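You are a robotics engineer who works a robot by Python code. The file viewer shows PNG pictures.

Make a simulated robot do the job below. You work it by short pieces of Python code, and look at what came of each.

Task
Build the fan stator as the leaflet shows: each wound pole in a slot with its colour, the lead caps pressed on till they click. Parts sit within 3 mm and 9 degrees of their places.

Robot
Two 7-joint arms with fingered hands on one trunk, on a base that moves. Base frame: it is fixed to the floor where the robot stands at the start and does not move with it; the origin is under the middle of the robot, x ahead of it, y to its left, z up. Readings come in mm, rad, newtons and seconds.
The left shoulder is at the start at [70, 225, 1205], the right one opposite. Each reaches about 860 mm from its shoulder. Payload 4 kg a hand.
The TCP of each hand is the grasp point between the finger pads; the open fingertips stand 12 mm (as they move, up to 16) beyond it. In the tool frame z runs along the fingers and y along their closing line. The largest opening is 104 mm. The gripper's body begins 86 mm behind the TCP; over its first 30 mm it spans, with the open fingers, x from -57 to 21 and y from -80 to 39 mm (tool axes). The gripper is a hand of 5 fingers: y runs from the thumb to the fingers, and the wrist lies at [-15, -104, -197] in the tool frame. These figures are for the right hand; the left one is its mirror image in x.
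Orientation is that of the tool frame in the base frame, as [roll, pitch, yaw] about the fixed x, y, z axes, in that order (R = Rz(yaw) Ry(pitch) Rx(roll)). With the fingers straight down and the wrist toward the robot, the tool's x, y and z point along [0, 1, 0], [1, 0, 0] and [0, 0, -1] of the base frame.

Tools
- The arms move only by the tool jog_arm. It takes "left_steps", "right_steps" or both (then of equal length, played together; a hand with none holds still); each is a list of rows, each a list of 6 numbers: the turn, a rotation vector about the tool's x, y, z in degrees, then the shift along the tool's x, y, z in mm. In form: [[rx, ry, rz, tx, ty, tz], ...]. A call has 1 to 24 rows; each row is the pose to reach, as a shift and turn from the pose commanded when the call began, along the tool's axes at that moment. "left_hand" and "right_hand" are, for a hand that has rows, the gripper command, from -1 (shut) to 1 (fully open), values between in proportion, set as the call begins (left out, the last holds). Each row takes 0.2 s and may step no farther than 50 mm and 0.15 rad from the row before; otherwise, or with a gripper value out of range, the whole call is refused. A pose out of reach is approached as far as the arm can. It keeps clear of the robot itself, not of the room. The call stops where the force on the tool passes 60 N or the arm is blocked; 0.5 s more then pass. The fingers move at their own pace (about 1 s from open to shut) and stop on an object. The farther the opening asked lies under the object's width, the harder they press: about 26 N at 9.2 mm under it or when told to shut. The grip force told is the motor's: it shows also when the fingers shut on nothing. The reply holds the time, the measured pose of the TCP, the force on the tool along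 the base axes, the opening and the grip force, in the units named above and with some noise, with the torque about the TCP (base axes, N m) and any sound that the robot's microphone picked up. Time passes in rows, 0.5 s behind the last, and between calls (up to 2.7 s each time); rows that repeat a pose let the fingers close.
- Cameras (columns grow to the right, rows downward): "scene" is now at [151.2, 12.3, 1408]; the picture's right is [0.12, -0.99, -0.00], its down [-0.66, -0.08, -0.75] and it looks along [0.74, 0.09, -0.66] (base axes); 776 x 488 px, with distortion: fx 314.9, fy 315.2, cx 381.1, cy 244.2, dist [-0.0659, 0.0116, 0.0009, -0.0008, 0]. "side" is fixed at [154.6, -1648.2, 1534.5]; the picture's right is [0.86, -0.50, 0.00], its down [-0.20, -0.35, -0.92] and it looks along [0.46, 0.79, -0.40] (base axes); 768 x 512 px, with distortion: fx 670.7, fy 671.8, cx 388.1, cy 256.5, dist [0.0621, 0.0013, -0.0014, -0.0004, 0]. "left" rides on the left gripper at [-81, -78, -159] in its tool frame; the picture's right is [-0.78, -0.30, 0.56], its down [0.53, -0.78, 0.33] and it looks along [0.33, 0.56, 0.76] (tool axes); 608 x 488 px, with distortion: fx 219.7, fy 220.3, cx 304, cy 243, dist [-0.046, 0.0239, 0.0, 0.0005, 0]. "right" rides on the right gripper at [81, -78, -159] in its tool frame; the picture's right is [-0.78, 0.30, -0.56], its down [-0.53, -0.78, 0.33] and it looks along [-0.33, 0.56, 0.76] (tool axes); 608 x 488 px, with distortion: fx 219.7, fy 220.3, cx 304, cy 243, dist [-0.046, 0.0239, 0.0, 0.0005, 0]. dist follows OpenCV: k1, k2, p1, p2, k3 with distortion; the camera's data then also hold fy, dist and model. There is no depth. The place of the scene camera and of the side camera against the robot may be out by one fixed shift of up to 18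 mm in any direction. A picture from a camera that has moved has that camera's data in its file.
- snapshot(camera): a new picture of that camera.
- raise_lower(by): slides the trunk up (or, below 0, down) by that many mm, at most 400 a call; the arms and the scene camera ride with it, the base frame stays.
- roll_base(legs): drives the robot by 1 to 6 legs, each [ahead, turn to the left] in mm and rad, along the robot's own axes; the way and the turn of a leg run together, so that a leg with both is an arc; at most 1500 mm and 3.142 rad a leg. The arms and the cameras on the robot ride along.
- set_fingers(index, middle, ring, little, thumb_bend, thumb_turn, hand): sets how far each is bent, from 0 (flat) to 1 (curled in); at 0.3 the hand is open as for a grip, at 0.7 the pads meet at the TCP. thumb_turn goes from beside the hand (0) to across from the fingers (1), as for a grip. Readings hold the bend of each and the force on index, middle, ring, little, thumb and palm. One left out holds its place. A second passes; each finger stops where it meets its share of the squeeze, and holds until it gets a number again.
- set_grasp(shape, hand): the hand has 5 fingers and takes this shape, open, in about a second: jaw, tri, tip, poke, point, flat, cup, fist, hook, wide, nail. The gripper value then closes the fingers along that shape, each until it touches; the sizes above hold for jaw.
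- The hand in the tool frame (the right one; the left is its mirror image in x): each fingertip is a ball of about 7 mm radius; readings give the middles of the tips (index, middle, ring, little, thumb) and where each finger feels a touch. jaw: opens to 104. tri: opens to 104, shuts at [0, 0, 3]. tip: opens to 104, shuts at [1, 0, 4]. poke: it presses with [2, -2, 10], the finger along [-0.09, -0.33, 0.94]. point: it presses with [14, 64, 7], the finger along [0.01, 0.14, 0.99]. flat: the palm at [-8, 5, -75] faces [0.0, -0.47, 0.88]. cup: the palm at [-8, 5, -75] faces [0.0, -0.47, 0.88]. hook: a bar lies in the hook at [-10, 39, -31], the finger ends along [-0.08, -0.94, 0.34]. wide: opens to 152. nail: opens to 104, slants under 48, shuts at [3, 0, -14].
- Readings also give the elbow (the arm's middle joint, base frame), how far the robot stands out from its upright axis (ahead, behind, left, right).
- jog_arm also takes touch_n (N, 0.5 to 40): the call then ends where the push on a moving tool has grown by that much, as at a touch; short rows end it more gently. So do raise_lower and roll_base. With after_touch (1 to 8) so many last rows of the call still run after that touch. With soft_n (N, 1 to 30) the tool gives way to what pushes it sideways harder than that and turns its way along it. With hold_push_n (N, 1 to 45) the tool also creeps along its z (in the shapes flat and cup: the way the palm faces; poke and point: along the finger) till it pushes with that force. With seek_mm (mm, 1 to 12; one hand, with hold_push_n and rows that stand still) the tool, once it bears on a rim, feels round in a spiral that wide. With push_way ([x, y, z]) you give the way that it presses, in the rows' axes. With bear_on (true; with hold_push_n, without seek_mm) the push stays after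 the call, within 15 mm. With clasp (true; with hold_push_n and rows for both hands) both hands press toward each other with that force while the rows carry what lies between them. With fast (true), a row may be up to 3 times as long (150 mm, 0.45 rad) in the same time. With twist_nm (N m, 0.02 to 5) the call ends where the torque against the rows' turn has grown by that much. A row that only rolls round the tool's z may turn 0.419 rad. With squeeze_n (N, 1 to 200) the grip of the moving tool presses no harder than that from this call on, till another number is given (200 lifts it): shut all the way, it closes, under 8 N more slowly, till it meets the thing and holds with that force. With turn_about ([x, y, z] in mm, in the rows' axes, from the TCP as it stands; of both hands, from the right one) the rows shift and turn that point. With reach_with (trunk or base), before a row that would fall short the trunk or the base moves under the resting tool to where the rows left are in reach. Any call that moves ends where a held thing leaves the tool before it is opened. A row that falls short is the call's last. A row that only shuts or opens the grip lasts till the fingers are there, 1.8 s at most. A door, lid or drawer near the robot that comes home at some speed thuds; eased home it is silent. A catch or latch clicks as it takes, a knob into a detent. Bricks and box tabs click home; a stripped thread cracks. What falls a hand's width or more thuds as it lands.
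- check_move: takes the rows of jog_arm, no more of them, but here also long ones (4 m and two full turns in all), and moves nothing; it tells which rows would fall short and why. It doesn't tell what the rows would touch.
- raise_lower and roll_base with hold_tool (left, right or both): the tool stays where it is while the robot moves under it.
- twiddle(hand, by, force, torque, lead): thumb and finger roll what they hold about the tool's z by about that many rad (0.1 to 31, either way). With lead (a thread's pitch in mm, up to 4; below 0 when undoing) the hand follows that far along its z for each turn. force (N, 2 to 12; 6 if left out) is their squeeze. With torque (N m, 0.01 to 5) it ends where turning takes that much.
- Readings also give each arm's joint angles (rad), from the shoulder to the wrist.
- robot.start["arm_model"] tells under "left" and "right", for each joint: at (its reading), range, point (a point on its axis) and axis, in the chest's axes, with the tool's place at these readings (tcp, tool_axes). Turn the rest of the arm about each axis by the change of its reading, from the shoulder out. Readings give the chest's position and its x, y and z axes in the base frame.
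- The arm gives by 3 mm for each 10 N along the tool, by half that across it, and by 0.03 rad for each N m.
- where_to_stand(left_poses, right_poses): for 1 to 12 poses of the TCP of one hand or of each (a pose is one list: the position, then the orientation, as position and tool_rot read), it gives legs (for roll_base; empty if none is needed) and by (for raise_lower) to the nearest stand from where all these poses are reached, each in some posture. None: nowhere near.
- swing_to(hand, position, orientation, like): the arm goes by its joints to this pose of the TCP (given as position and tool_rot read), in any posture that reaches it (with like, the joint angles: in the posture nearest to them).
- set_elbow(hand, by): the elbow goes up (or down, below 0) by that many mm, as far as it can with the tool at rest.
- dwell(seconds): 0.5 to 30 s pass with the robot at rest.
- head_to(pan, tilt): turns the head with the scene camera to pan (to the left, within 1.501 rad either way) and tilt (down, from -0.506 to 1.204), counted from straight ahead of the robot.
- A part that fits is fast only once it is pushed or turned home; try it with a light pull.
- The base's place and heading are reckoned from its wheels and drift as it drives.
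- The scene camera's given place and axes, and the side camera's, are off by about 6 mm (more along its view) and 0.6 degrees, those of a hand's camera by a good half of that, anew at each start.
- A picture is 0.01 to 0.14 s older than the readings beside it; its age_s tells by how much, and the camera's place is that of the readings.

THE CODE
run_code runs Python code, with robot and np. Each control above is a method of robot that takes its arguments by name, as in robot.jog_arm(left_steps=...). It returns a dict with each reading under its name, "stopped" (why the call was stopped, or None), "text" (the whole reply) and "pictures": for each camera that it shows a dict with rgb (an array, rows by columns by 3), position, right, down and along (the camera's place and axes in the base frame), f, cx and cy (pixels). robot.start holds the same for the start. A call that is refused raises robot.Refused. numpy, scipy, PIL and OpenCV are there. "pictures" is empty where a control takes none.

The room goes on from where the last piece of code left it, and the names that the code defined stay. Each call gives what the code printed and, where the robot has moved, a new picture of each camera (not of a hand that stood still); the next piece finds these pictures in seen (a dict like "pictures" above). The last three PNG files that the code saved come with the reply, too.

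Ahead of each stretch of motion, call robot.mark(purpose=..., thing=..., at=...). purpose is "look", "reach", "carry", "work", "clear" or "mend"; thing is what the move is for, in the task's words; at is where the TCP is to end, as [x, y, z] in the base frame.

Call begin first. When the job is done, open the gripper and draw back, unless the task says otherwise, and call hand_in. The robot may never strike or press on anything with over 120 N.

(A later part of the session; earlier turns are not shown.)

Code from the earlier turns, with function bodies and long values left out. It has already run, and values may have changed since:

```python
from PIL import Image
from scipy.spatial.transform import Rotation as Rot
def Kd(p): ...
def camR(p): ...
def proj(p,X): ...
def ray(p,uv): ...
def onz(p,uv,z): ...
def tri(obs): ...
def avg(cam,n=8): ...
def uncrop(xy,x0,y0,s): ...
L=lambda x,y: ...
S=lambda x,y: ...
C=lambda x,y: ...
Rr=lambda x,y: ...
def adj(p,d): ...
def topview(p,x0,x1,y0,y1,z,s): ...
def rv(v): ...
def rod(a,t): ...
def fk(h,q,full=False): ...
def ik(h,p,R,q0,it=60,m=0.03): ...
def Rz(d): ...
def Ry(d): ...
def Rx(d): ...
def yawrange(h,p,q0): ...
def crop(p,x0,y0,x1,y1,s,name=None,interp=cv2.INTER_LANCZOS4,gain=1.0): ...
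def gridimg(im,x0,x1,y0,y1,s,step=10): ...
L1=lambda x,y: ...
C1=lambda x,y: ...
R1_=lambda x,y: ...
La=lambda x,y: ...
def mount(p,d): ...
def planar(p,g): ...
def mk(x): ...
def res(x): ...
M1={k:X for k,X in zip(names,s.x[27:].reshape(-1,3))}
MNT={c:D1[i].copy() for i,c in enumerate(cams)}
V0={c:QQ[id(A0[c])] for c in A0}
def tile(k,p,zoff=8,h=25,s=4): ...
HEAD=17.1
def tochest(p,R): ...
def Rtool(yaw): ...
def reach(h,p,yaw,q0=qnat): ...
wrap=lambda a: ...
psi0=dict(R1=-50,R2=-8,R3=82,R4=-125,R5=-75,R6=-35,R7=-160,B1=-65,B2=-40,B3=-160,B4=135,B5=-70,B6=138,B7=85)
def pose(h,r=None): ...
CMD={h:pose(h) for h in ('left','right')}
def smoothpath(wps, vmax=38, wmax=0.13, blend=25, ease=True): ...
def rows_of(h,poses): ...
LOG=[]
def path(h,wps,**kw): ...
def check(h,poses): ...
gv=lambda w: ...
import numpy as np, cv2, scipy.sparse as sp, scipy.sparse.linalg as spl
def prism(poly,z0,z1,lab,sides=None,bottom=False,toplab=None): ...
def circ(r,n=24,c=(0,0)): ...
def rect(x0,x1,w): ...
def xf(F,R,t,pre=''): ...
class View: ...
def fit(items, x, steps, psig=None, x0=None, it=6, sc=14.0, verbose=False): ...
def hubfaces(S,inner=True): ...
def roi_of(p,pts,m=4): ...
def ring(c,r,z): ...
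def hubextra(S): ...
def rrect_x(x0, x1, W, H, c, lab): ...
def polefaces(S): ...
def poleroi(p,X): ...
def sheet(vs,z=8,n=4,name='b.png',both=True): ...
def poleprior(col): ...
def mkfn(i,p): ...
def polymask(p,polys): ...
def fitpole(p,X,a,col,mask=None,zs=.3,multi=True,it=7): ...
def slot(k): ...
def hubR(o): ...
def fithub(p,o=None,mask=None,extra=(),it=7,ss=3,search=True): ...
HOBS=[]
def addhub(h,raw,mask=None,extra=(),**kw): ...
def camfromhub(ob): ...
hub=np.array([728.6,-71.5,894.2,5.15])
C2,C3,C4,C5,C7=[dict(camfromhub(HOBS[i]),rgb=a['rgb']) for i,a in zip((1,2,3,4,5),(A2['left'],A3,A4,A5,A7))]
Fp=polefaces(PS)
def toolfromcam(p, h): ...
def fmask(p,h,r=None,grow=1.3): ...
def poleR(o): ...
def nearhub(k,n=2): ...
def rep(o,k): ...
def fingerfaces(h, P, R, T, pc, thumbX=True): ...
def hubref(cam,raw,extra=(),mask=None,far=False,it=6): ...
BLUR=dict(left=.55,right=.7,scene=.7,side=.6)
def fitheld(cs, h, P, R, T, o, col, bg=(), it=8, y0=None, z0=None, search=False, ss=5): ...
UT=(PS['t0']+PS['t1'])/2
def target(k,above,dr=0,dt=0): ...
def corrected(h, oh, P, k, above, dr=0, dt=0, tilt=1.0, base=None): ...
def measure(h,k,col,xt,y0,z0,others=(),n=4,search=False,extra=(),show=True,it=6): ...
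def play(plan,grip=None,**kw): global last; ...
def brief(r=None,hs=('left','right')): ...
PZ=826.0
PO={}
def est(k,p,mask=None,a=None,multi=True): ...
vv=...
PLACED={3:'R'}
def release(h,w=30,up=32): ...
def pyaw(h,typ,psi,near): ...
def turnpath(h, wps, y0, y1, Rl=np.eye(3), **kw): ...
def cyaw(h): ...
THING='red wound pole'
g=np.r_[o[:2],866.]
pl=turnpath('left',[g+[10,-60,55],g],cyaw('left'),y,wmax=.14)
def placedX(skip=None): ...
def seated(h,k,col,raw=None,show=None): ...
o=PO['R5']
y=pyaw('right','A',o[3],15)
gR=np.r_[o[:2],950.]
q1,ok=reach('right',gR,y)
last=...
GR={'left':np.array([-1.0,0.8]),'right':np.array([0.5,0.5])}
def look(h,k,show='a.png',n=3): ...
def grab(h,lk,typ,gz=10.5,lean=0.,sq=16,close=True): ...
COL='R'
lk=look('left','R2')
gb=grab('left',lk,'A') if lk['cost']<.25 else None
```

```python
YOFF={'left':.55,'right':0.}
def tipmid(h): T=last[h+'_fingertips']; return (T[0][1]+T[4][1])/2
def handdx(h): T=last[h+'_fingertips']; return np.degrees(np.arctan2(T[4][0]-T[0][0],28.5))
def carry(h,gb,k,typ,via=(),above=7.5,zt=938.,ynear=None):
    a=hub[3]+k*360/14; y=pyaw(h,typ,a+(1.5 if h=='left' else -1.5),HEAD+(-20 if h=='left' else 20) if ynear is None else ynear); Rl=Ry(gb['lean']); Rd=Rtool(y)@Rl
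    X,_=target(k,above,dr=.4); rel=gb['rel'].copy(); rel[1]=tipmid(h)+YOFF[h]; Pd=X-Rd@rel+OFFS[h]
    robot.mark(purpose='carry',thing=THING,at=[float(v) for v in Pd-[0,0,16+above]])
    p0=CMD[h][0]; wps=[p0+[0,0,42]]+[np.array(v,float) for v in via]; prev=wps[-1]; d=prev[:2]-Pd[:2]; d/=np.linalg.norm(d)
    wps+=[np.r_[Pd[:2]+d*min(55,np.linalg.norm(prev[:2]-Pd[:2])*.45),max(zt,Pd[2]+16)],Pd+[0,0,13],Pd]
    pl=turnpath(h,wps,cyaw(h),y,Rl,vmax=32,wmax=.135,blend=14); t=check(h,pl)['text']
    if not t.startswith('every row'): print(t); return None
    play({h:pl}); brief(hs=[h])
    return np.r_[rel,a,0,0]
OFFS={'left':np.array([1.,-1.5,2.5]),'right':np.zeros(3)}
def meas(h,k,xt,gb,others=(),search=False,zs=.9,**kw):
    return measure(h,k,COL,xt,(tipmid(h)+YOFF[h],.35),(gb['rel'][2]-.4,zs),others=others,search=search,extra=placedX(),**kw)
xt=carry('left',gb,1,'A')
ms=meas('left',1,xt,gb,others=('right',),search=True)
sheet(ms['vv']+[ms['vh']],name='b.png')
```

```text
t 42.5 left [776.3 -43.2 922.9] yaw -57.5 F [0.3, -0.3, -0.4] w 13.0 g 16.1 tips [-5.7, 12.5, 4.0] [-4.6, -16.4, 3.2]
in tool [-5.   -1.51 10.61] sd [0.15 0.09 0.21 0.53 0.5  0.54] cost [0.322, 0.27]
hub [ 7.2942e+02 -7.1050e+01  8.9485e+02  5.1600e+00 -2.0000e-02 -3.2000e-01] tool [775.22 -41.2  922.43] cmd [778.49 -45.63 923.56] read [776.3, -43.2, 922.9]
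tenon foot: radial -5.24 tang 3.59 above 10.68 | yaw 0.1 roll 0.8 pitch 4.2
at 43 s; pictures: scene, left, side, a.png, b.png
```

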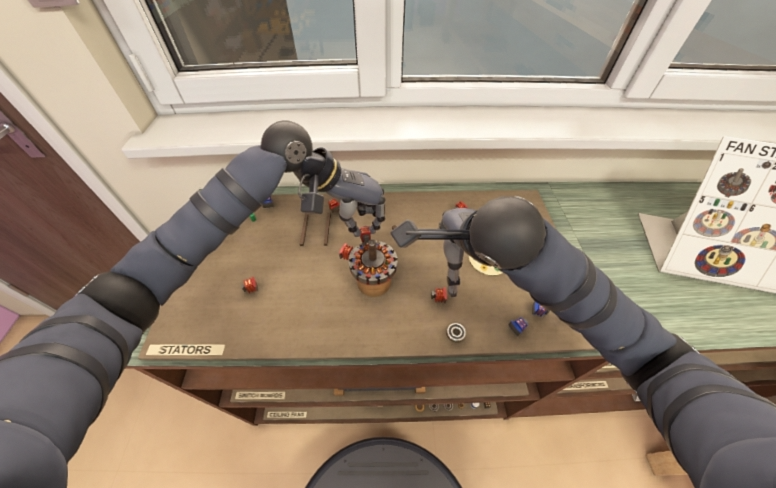

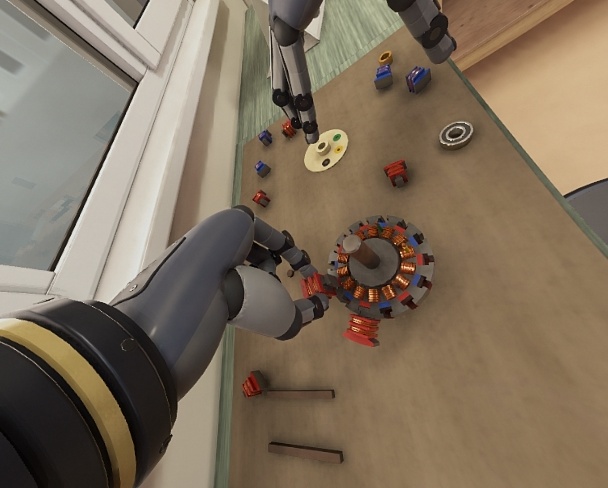

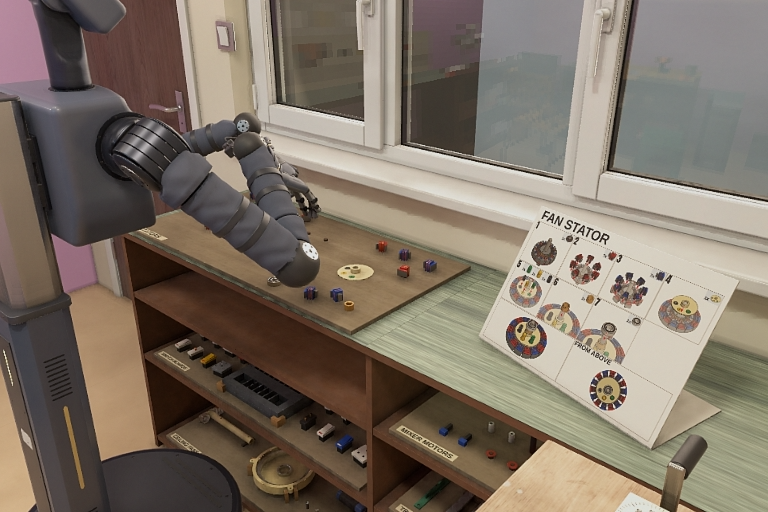

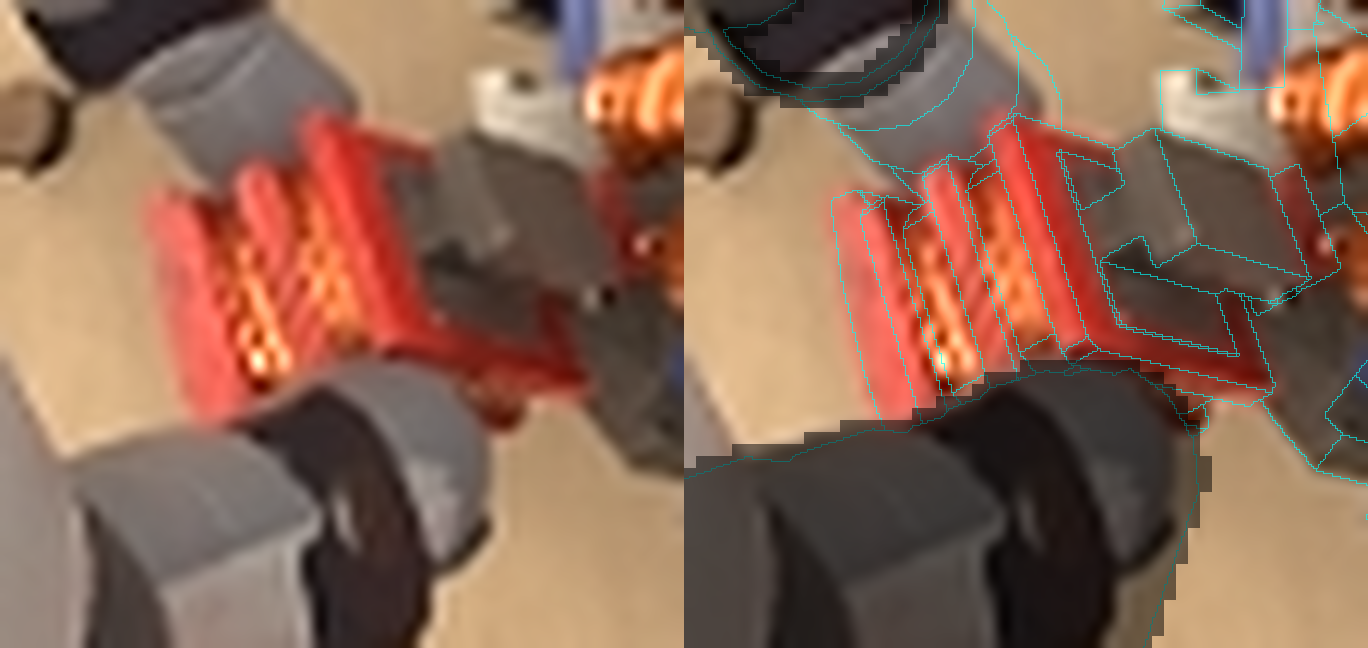

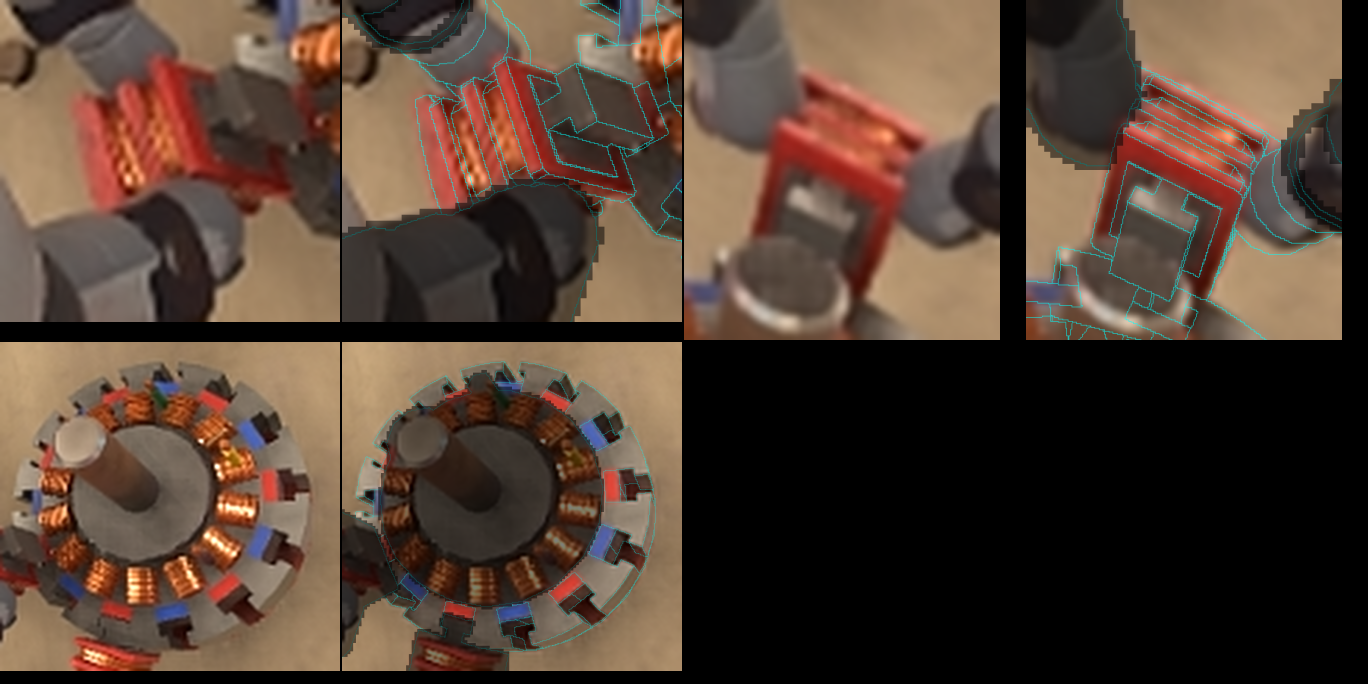

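```python
def innerX(): return xf(prism(circ(8.7,10),0,55,'X','X',toplab='X')+prism(circ(34.6,20),0,4.5,'X','X',toplab='X'),np.eye(3),hub[:3])
def meas(h,k,xt,gb,others=(),search=False,zs=.9,**kw):
    return measure(h,k,COL,xt,(tipmid(h)+YOFF[h],.35),(gb['rel'][2]-.4,zs),others=others,search=search,extra=placedX()+innerX(),**kw)
def step(h,k,ms,above,dr=.15,tilt=.8,yawg=1.,touch=4):
    oh=ms['o'].copy(); a=hub[3]+k*360/14; T0=np.array(last[h+'_fingertips'])
    Xt,Rt=target(k,above,dr,0); Rp=poleR(oh); foot=np.array([UT,0,-8.])
    w=Rot.from_matrix(Rt@Rp.T).as_rotvec(); w[:2]*=tilt; w[2]*=yawg; D=rv(w)
    Pn=(Xt+Rt@foot)+D@(ms['P']-(oh[:3]+Rp@foot)); c=CMD[h]; tg=(c[0]+(Pn-ms['P']),D@c[1]); dz=c[0][2]-tg[0][2]
    rows=[(tg[0]+[0,0,dz*.75],tg[1]),(tg[0]+[0,0,dz*.3],tg[1]),tg] if dz>2 else [tg]
    play({h:rows},**({'touch_n':touch} if touch else {})); brief(hs=[h])
    xt=ms['x'].copy(); Rn=D@Rp; xt[3]=np.degrees(np.arctan2(Rn[1,0],Rn[0,0])); xt[4:]*=1-tilt
    T1=np.array(last[h+'_fingertips']); xt[:3]+=((T1[0]+T1[4])-(T0[0]+T0[4]))/2*[1,1,0]
    return xt
xt=step('left',1,ms,3.0,dr=.4)
ms=meas('left',1,xt,gb,others=('right',))
```

```text
t 43.5 left [783.6 -44.1 916.9] yaw -57.5 F [0.9, 0.1, -1.0] w 13.0 g 16.3 tips [-5.7, 12.5, 4.0] [-4.6, -16.4, 3.2]
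in tool [-4.98 -1.39 10.89] sd [0.13 0.1  0.21 0.52 0.54 0.55] cost [0.226, 0.207]
hub [ 7.2838e+02 -7.2070e+01  8.9493e+02  5.1800e+00 -6.0000e-02 -3.4000e-01] tool [782.23 -42.7  914.59] cmd [784.18 -46.22 916.99] read [783.6, -44.1, 916.9]
tenon foot: radial 1.13 tang -1.83 above 1.46 | yaw 0.6 roll -0.1 pitch 1.0
at 44 s; pictures: scene, left, side, a.png
```

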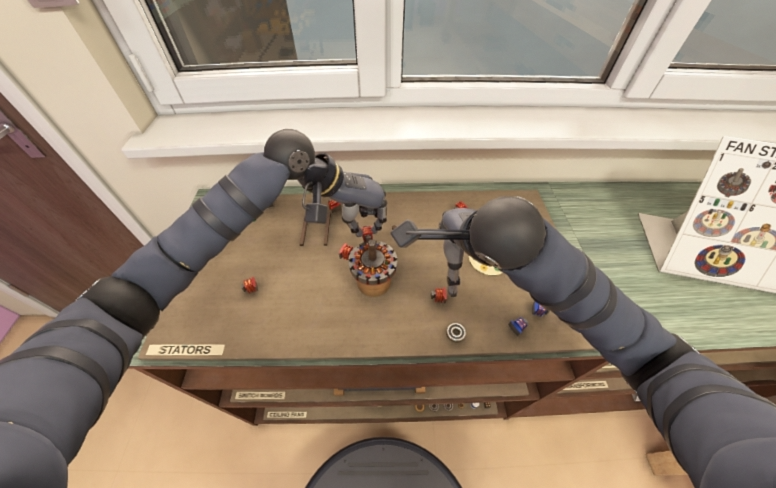

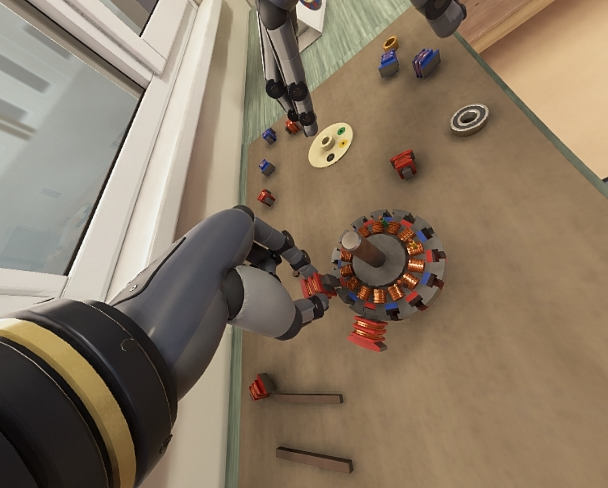

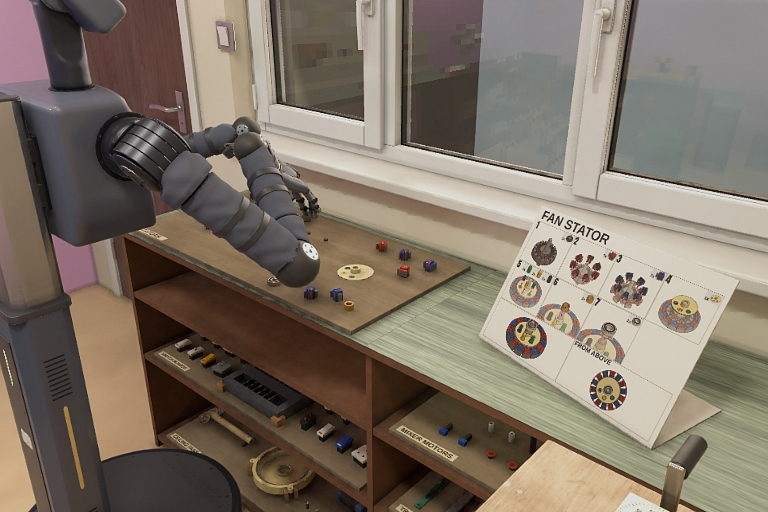

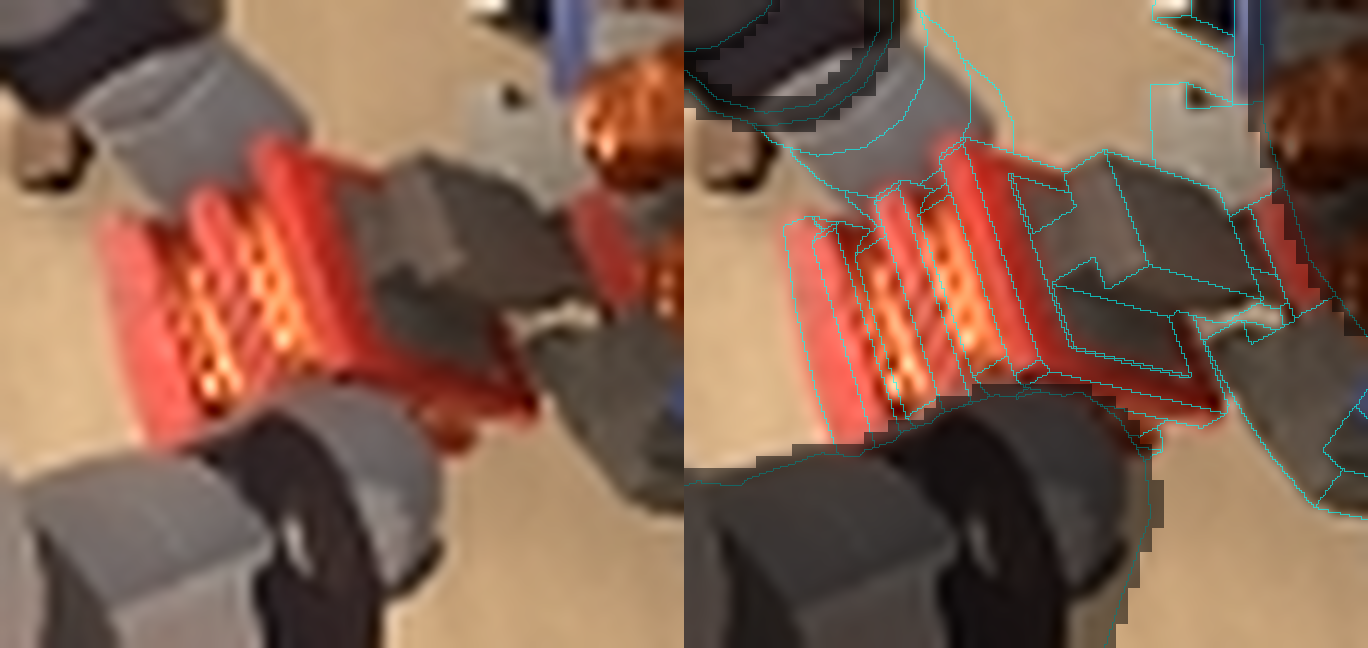

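```python
def push(h,k,ms,depth=17.,touch=5,dr=.05,tilt=0.):
    oh=ms['o']; above=ms['d'][2]; Xt,Rt=target(k,above,dr,0); Rp=poleR(oh); foot=np.array([UT,0,-8.])
    w=Rot.from_matrix(Rt@Rp.T).as_rotvec(); w[:2]*=tilt; w[2]*=.7; D=rv(w)
    Pn=(Xt+Rt@foot)+D@(ms['P']-(oh[:3]+Rp@foot)); c=CMD[h]; tg=(c[0]+(Pn-ms['P']),D@c[1]); tot=above+depth
    robot.mark(purpose='work',thing=THING,at=[float(v) for v in tg[0]-[0,0,tot]])
    zs=[0.]; 
    while zs[-1]<tot-.01: zs.append(min(tot,zs[-1]+(1.3 if zs[-1]<above+3 else 3.5)))
    play({h:[(tg[0]-[0,0,z],tg[1]) for z in zs]},touch_n=touch); brief(hs=[h])
    went=tg[0][2]-CMD[h][0][2]; print('commanded foot height %.1f'%(above-went)); return above-went
hh=push('left',1,ms)
xt=ms['x'].copy(); ms=meas('left',1,xt,gb,others=('right',))
```

```text
t 45.9 left [781.9 -42.1 898.6] yaw -58.0 F [0.3, 0.1, 0.1] w 13.5 g 16.1 tips [-5.7, 12.5, 4.0] [-5.1, -16.1, 2.2]
commanded foot height -17.0
in tool [-4.98 -1.26 11.08] sd [0.3  0.23 0.39 0.93 1.31 1.  ] cost [0.216, 0.209]
hub [ 7.2813e+02 -7.1690e+01  8.9471e+02  5.1400e+00  1.1000e-01 -3.0000e-01] tool [780.6  -41.45 897.13] cmd [782.37 -45.33 898.53] read [781.9, -42.1, 898.6]
tenon foot: radial 0.30 tang -0.19 above -16.03 | yaw 1.9 roll 0.9 pitch 1.7
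at 46 s; pictures: scene, left, side, a.png
```

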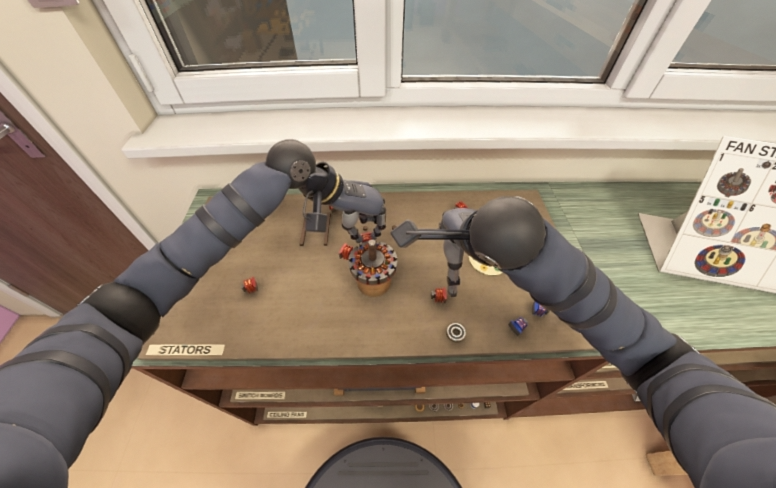

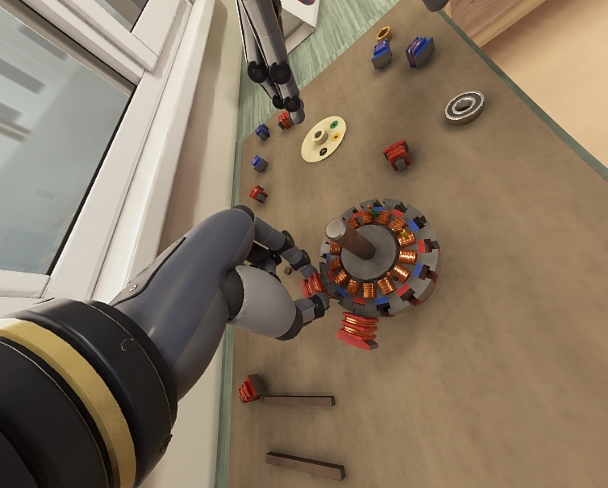

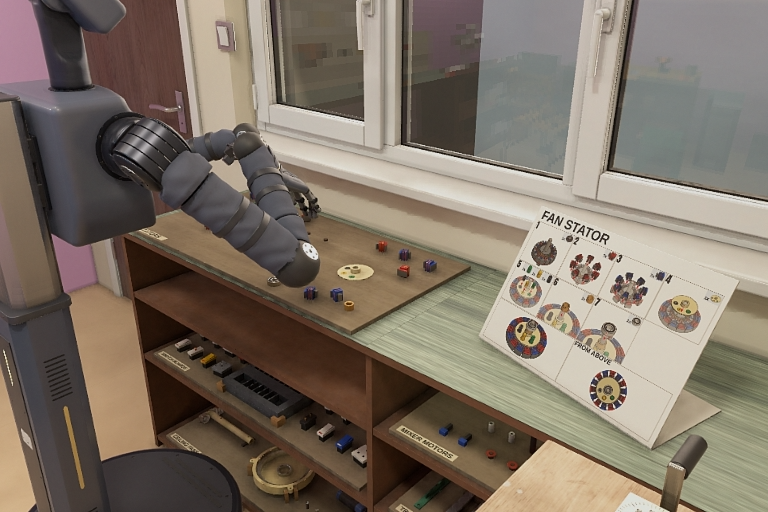

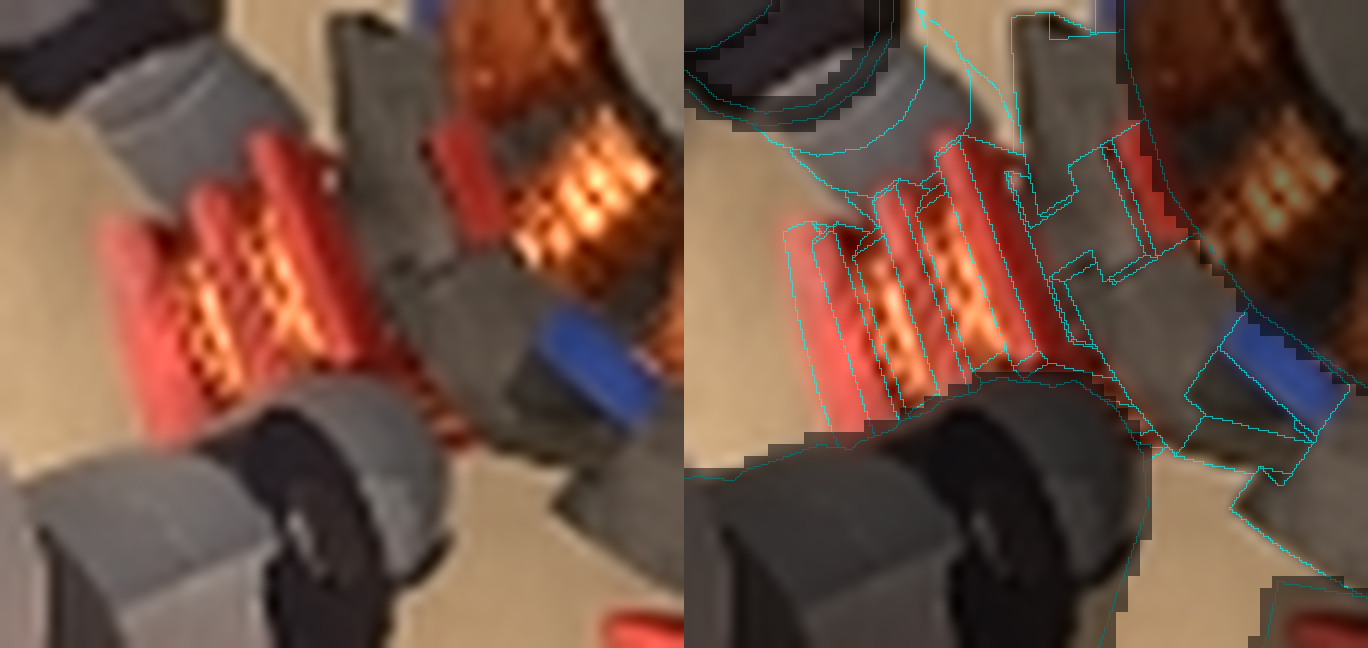

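```python
release('left'); x,C=seated('left',1,'R')
def hoverpath(h,k,typ,via=(),near=None,lean=0.,z=866.):
    o=PO[k]; y=pyaw(h,typ,o[3],(HEAD+(-40 if h=='left' else 40)) if near is None else near); g=np.r_[o[:2],z]; prev=np.array(via[-1]) if len(via) else CMD[h][0]
    d=prev[:2]-g[:2]; L=np.linalg.norm(d); wps=list(via)+([np.r_[g[:2]+d/L*min(50,L*.4),z+42]] if L>60 else [])+[g]
    pl=turnpath(h,wps,cyaw(h),y,Ry(lean),vmax=38,wmax=.14,blend=20); t=check(h,pl)['text']; print(h,k,'yaw',round(y),len(pl),t.split('\n')[0] if t.startswith('every') else t)
    return pl if t.startswith('every') else None
def stretch(pl,n):
    # the same path over n rows
    if len(pl)>=n: return pl
    return pl+[pl[-1]]*(n-len(pl))
robot.mark(purpose='reach',thing=THING,at=[float(PO['R5'][0]),float(PO['R5'][1]),838.0])
last=robot.set_grasp(shape='tip',hand='right')
pL=hoverpath('left','R1','A',via=[(765,50,935)]); pR=hoverpath('right','R5','A')
if pL and pR:
    play({'left':pL,'right':pR},{'left':gv(34),'right':gv(34)}); brief(); print(last['left_joint angles'],last['left_elbow'])
    lk=look('right','R5')
```

```text
hub [ 7.2891e+02 -7.1770e+01  8.9462e+02  5.1500e+00  4.0000e-02 -2.9000e-01] seated offset rad/tan/up [ 0.46  0.1  -0.82] ang [0.3 0.2 2.4] cost 0.293
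left R1 yaw -138 12 every row is in reach
right R5 yaw 16 4 every row is in reach
t 51.1 left [635.8 173.9 865.5] yaw -138.2 F [0.1, -0.4, 0.2] w 34.7 g 0.1 tips [0.4, 24.5, 4.5] [0.1, -25.1, 3.7]
t 51.1 right [ 731.2 -209.6  865.7] yaw 15.9 F [0.2, 0.4, -0.3] w 35.5 g 0.1 tips [0.2, 24.1, 4.1] [-0.8, -25.0, 2.9]
[1.094, 0.757, -1.22, 1.3, 1.768, -1.871, -2.154] [418.4, 272.9, 1094.7]
R5 was [ 728.1 -210.4  826.   -74.1] now [ 727.63 -211.04  825.75  -74.83] cost 0.054 tool [ 730.2 -211.1  864.8]
at 51 s; pictures: scene, right, left, side, a.png
```

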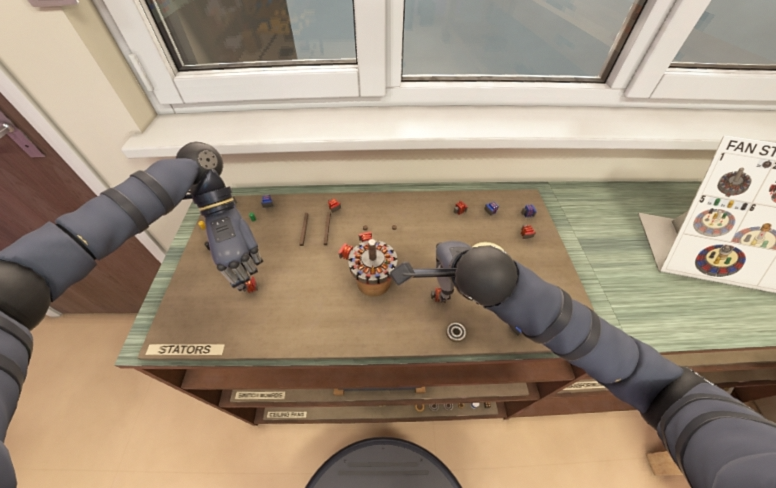

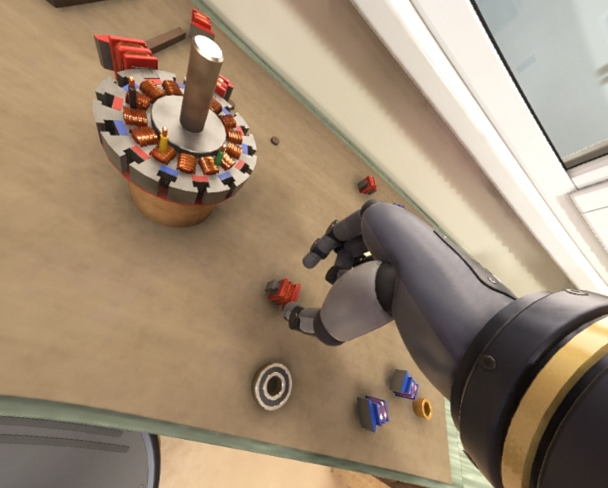

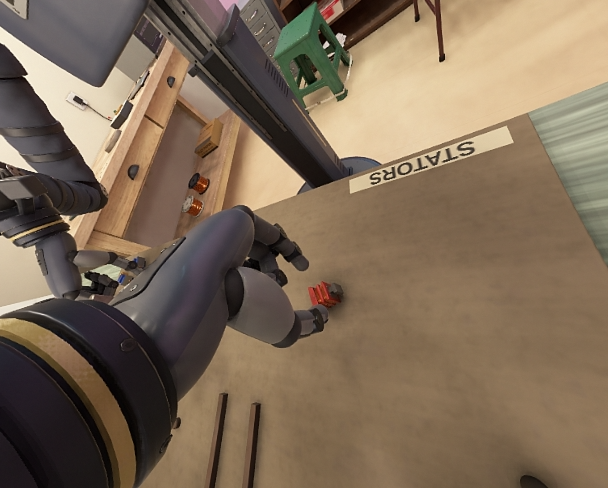

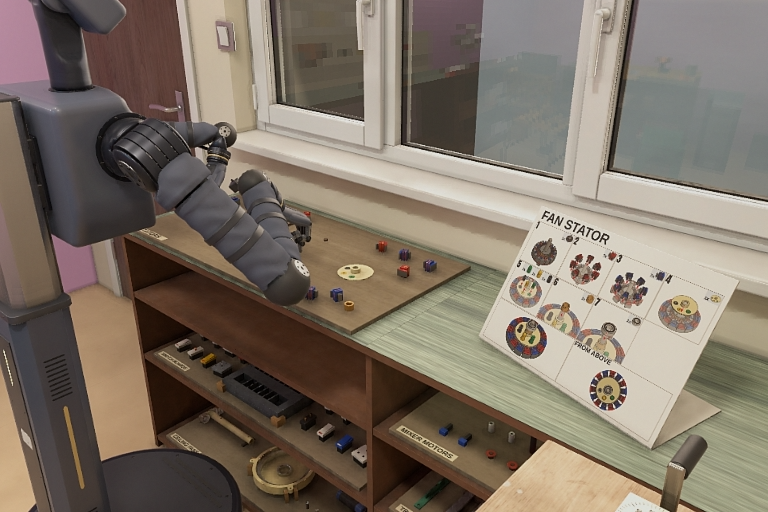

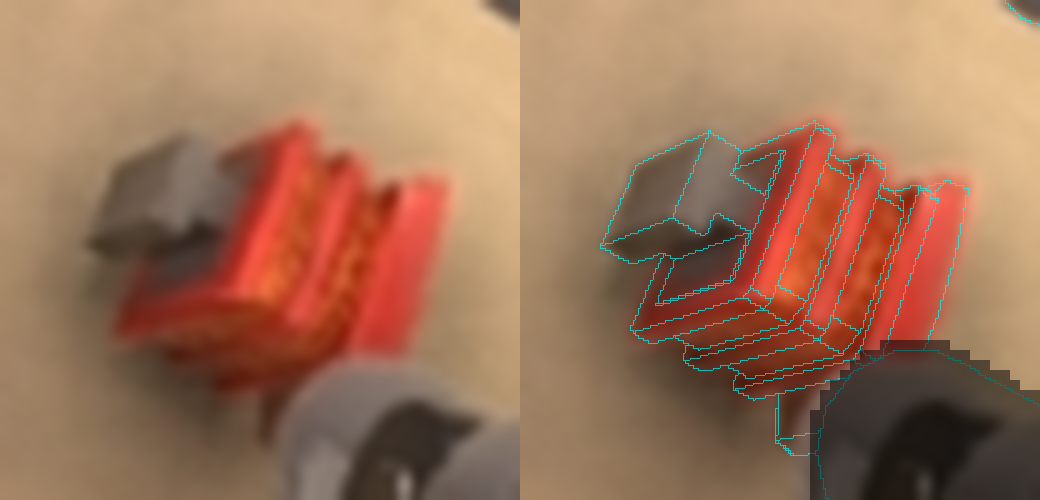

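```python
def tipover(h,raw,r=None):
    r=r or last; p=mount(raw,MNT[h]); P,R=toolfromcam(p,h); T=np.array(r[h+'_fingertips']); x0,y0=(270,240) if h=='left' else (268,240)
    im=crop(raw,x0,y0,x0+70,y0+95,10,gain=1.5)
    for t in (T[0],T[4]):
        X=P+R@t; n=(X-p['position']); n/=np.linalg.norm(n); e1=np.cross(n,[0,0,1.]); e1/=np.linalg.norm(e1); e2=np.cross(n,e1); c=circ(7,40)
        uv=(proj(p,X+c[:,:1]*e1+c[:,1:]*e2)-[x0,y0]+.5)*10-.5; cv2.polylines(im,[uv.round().astype(np.int32)],True,(0,255,255),1)
    return im
rL=avg('left',4); rR=avg('right',4)
Image.fromarray(np.hstack([tipover('left',rL),tipover('right',rR)])).save('a.png')
C,o,Hm,vh=hubref('right',rR,placedX()); print(o.round(2),vh.cost)
HOBS.append(dict(h='right',raw={a:b for a,b in rR.items() if a!='rgb'},p={a:b for a,b in mount(rR,MNT['right']).items() if a!='rgb'},o=o,H=Hm))
print(last['right_elbow'])
```

```text
[ 7.2876e+02 -7.2080e+01  8.9474e+02  4.7100e+00 -1.5000e-01  7.0000e-02] 0.19389833162143666
[579.7, -542.0, 954.2]
at 51 s; pictures: a.png
```

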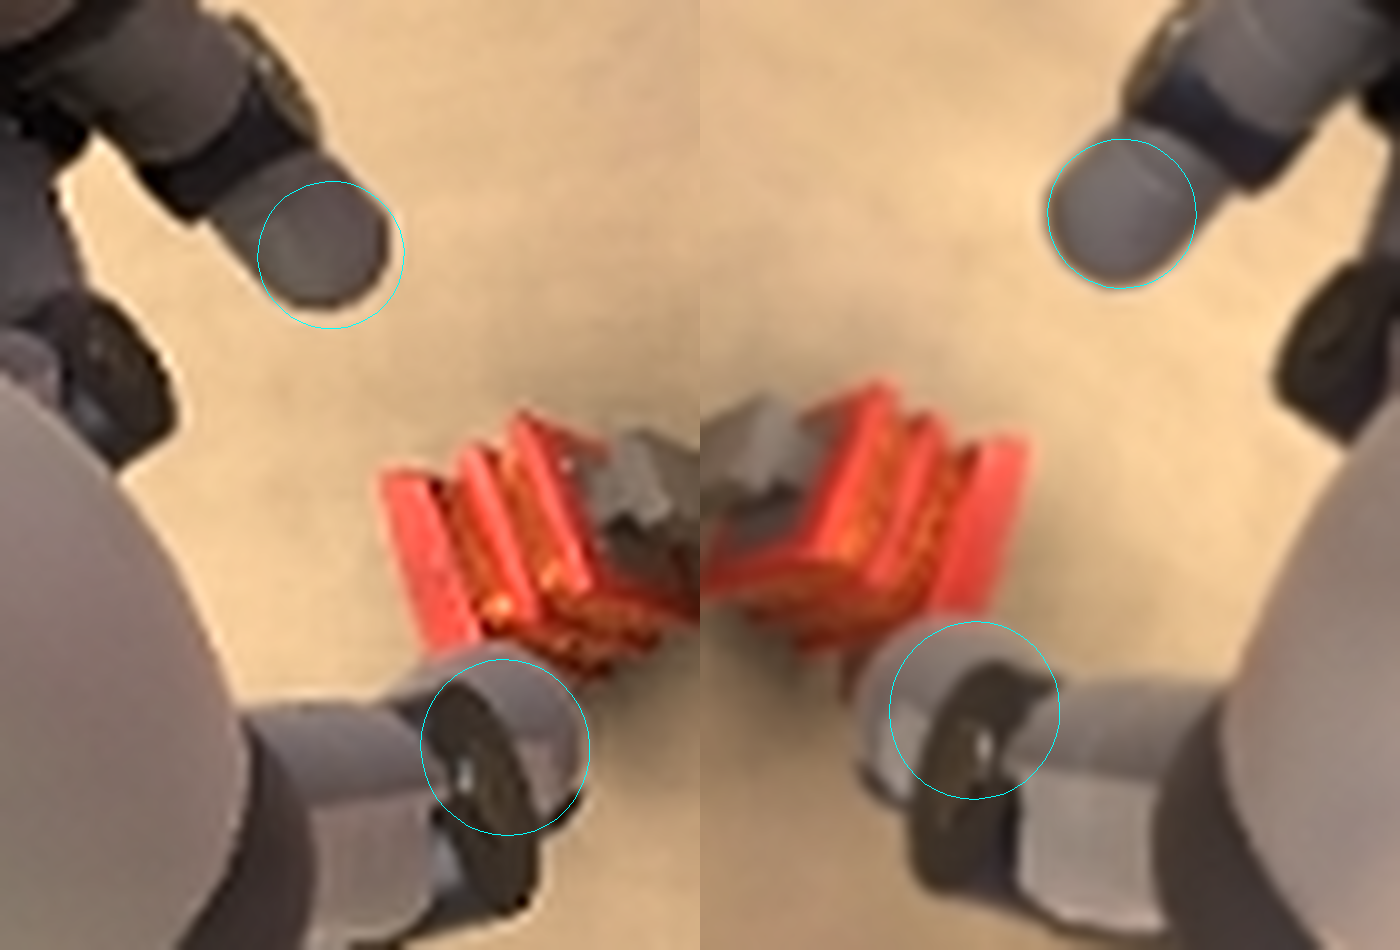

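```python
GR['right']=np.array([1.3,-0.2]); YOFF['right']=-0.3; OFFS['left']=np.array([1.5,-2.5,1.5]); OFFS['right']=np.array([0,0,1.])
YS={'left':.35,'right':.8}
def meas(h,k,xt,gb,others=(),search=False,zs=.9,**kw):
    return measure(h,k,COL,xt,(tipmid(h)+YOFF[h],YS[h]),(gb['rel'][2]-.4,zs),others=others,search=search,extra=placedX()+innerX(),**kw)
def carry(h,gb,k,typ,via=(),above=7.5,zt=938.,ynear=None):
    a=hub[3]+k*360/14; y=pyaw(h,typ,a+(1.5 if h=='left' else -1.5),HEAD+(-20 if h=='left' else 20) if ynear is None else ynear); Rl=Ry(gb['lean']); Rd=Rtool(y)@Rl
    X,_=target(k,above,dr=.4); rel=gb['rel'].copy(); rel[1]=tipmid(h)+YOFF[h]; Pd=X-Rd@rel+OFFS[h]
    p0=CMD[h][0]; wps=[p0+[0,0,42]]+[np.array(v,float) for v in via]; prev=wps[-1]; d=prev[:2]-Pd[:2]; d/=np.linalg.norm(d)
    wps+=[np.r_[Pd[:2]+d*min(55,np.linalg.norm(prev[:2]-Pd[:2])*.45),max(zt,Pd[2]+16)],Pd+[0,0,13],Pd]
    pl=turnpath(h,wps,cyaw(h),y,Rl,vmax=32,wmax=.135,blend=14); t=check(h,pl)['text']
    if not t.startswith('every row'): print(t); return None
    robot.mark(purpose='carry',thing=THING,at=[float(v) for v in Pd-[0,0,16+above]])
    T0=np.array(last[h+'_fingertips']); play({h:pl}); brief(hs=[h]); T1=np.array(last[h+'_fingertips'])
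    rel[0]+=(T1[0,0]+T1[4,0]-T0[0,0]-T0[4,0])/2; rel[1]=tipmid(h)+YOFF[h]
    return np.r_[rel,a,0,0]
gb=grab('right',lk,'A',gz=11,sq=10)
if gb:
    xt=carry('right',gb,11,'A')
    ms=meas('right',11,xt,gb,others=('scene',),search=True); sheet(ms['vv']+[ms['vh']],name='b.png')
```

```text
before closing, pole in tool [1.000e-02 2.190e+00 1.172e+01] wanted [ 1.3 -0.2 11. ] cost 0.082
t 53.9 right [ 728.1 -211.4  837.3] yaw 15.3 F [-0.2, -0.7, 0.8] w 13.7 g 10.0 tips [-0.7, 12.9, 4.2] [0.1, -15.5, 2.7]
t 55.8 right [ 746.2 -125.1  921.4] yaw 16.7 F [-0.2, -1.6, -0.2] w 14.9 g 10.3 tips [1.2, 12.4, 3.6] [0.1, -15.5, 2.7]
in tool [ 0.32 -1.89 11.2 ] sd [0.26 0.28 0.51 0.7  1.08 0.62] cost [0.126, 0.212]
hub [ 7.2754e+02 -7.1170e+01  8.9487e+02  4.7300e+00 -2.5000e-01  3.0000e-01] tool [ 747.19 -124.76  920.91] cmd [ 747.31 -123.89  922.42] read [746.2, -125.1, 921.4]
tenon foot: radial 0.87 tang -0.69 above 7.51 | yaw 0.7 roll 0.5 pitch 0.1
at 56 s; pictures: scene, right, side, a.png, b.png
```

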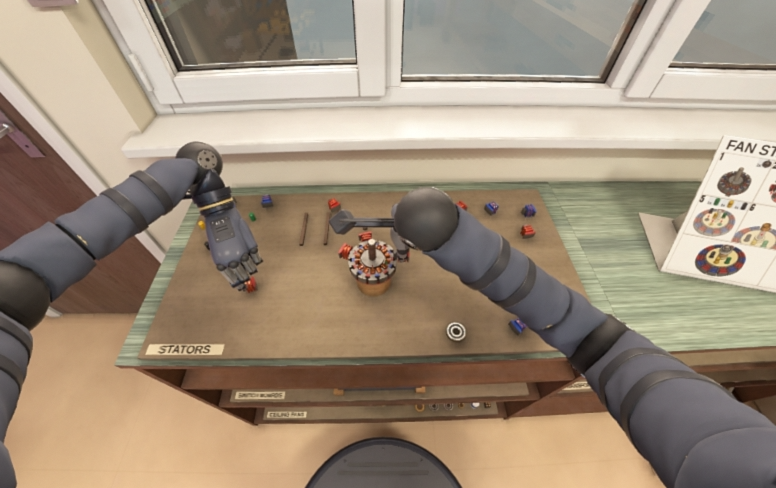

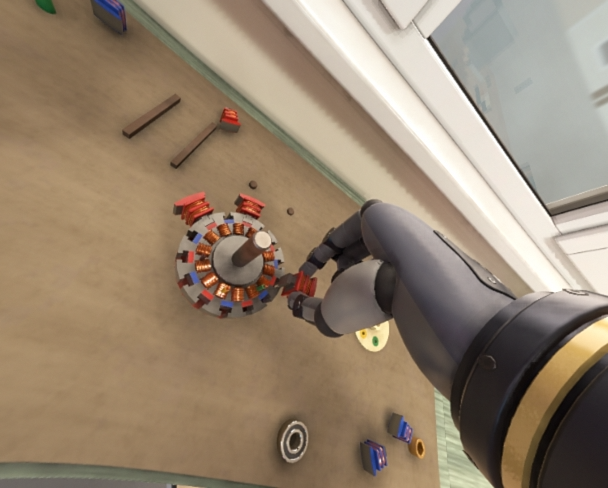

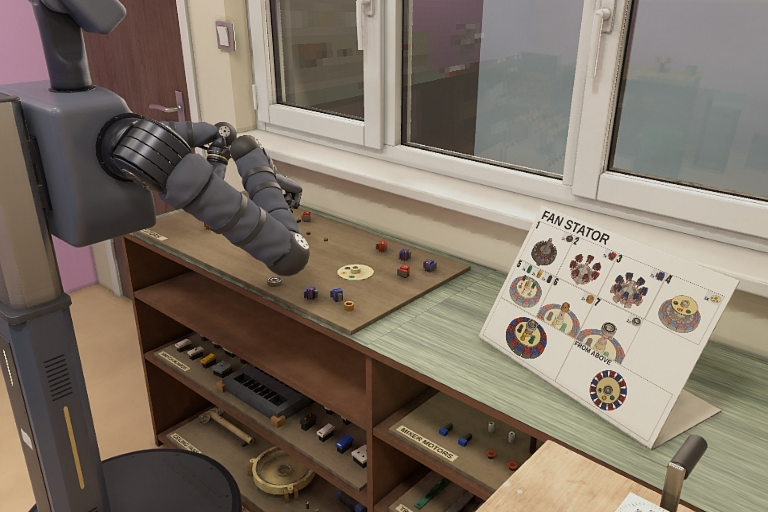

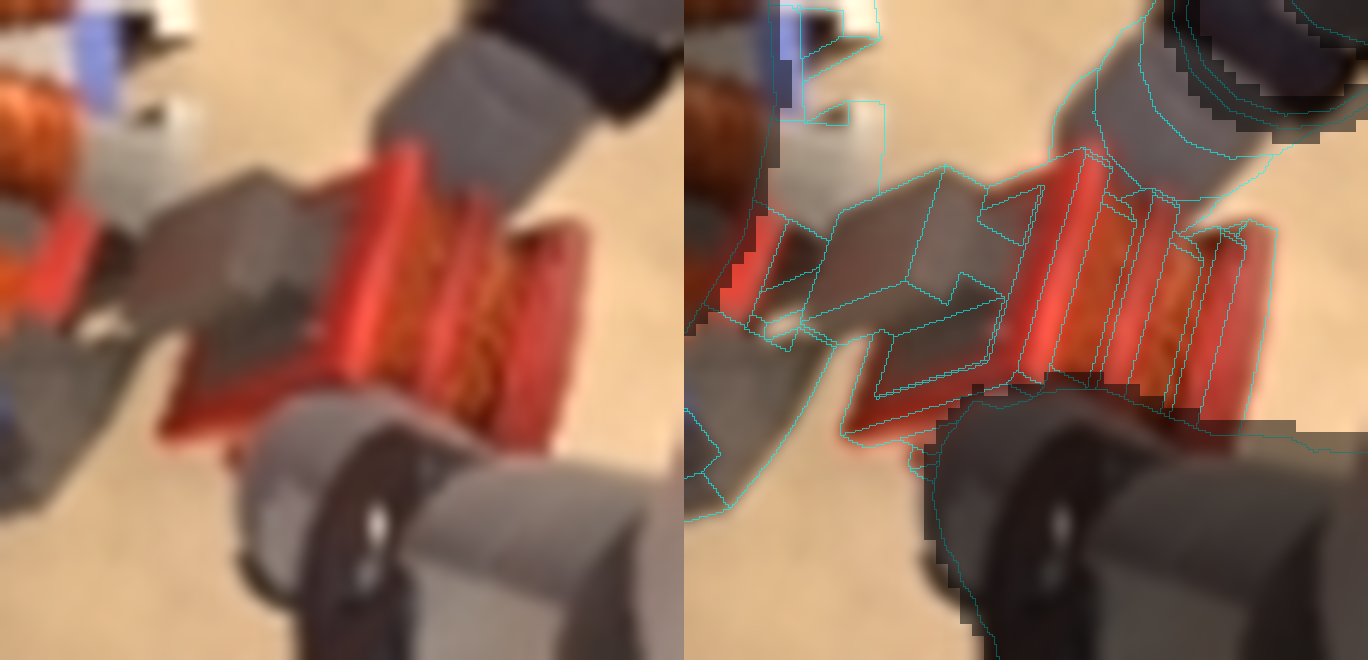

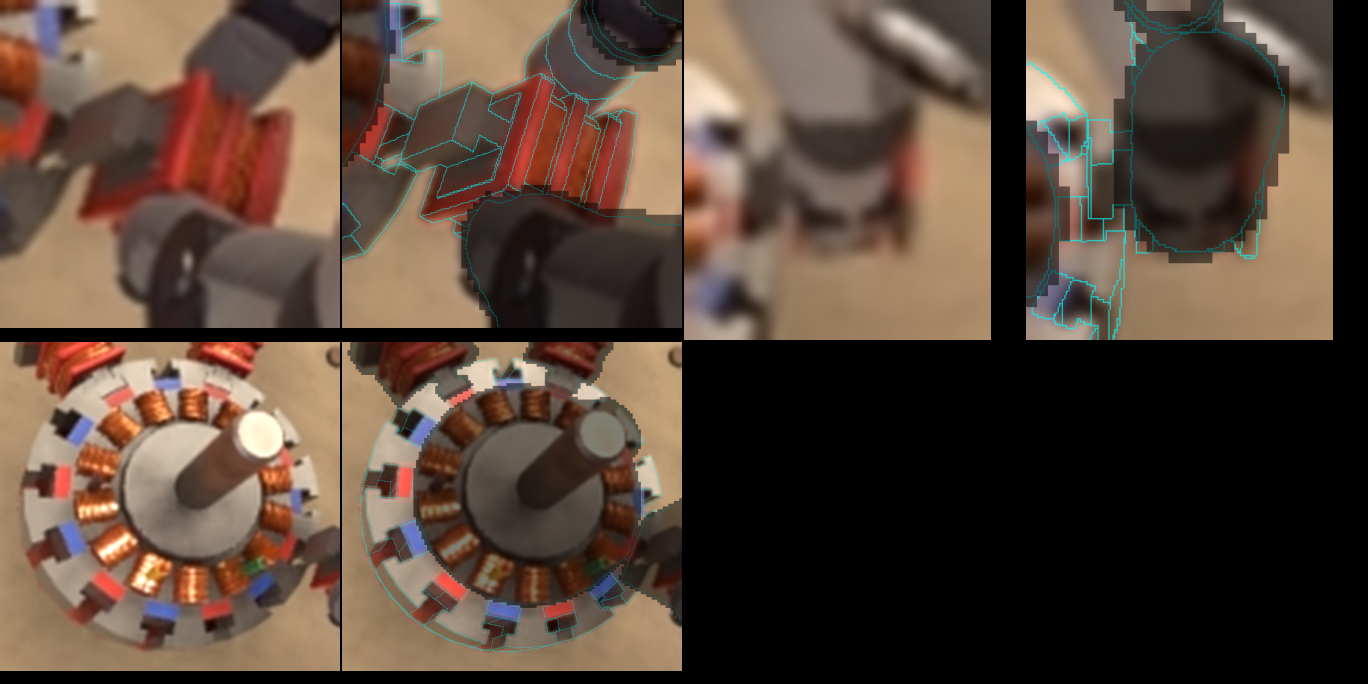

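```python
def insert(h,k,ms,gb,others=(),depth=17.,lim=2.6):
    xt=step(h,k,ms,2.2,dr=.3,tilt=.8 if np.hypot(*ms['o'][4:])>1.5 else 0.,yawg=1 if abs(wrap(ms['o'][3]-hub[3]-k*360/14))>1.2 else 0)
    ms=meas(h,k,xt,gb,others=others)
    if np.hypot(*ms['d'][:2])>lim or ms['d'][2]>5: print('NOT PUSHED'); return ms,False
    hh=push(h,k,ms,depth=depth)
    ms=meas(h,k,ms['x'].copy(),gb,others=others)
    return ms,ms['d'][2]<-(depth-2.8)
ms,ok=insert('right',11,ms,gb); print(ok)
```

```text
t 56.9 right [ 747.5 -123.4  916.3] yaw 16.7 F [0.1, -1.0, 0.1] w 14.9 g 9.9 tips [1.2, 12.4, 3.6] [0.1, -15.5, 2.7]
in tool [ 0.16 -1.68 11.57] sd [0.35 0.34 0.62 0.73 1.08 0.75] cost [0.138]
hub [ 7.2860e+02 -7.1070e+01  8.9514e+02  4.6600e+00  3.0000e-02 -1.6000e-01] tool [ 748.56 -123.4   915.08] cmd [ 747.8  -123.14  917.1 ] read [747.5, -123.4, 916.3]
tenon foot: radial 0.15 tang 1.17 above 1.34 | yaw 0.5 roll 0.1 pitch 0.2
t 59.1 right [ 746.1 -123.8  898.3] yaw 16.2 F [0.7, -0.8, -1.0] w 15.1 g 9.9 tips [0.3, 12.3, 3.7] [-0.3, -15.6, 1.7]
commanded foot height -17.0
in tool [-0.35 -1.81 11.51] sd [0.4  0.35 0.61 1.11 1.53 0.93] cost [0.184]
hub [ 7.2811e+02 -7.1250e+01  8.9626e+02  4.7800e+00  1.0000e-02 -5.0000e-02] tool [ 747.41 -123.72  897.28] cmd [ 746.56 -123.44  898.76] read [746.1, -123.8, 898.3]
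tenon foot: radial 0.63 tang -0.37 above -16.43 | yaw -0.6 roll -3.2 pitch -0.0
True
at 59 s; pictures: scene, right, side, a.png
```

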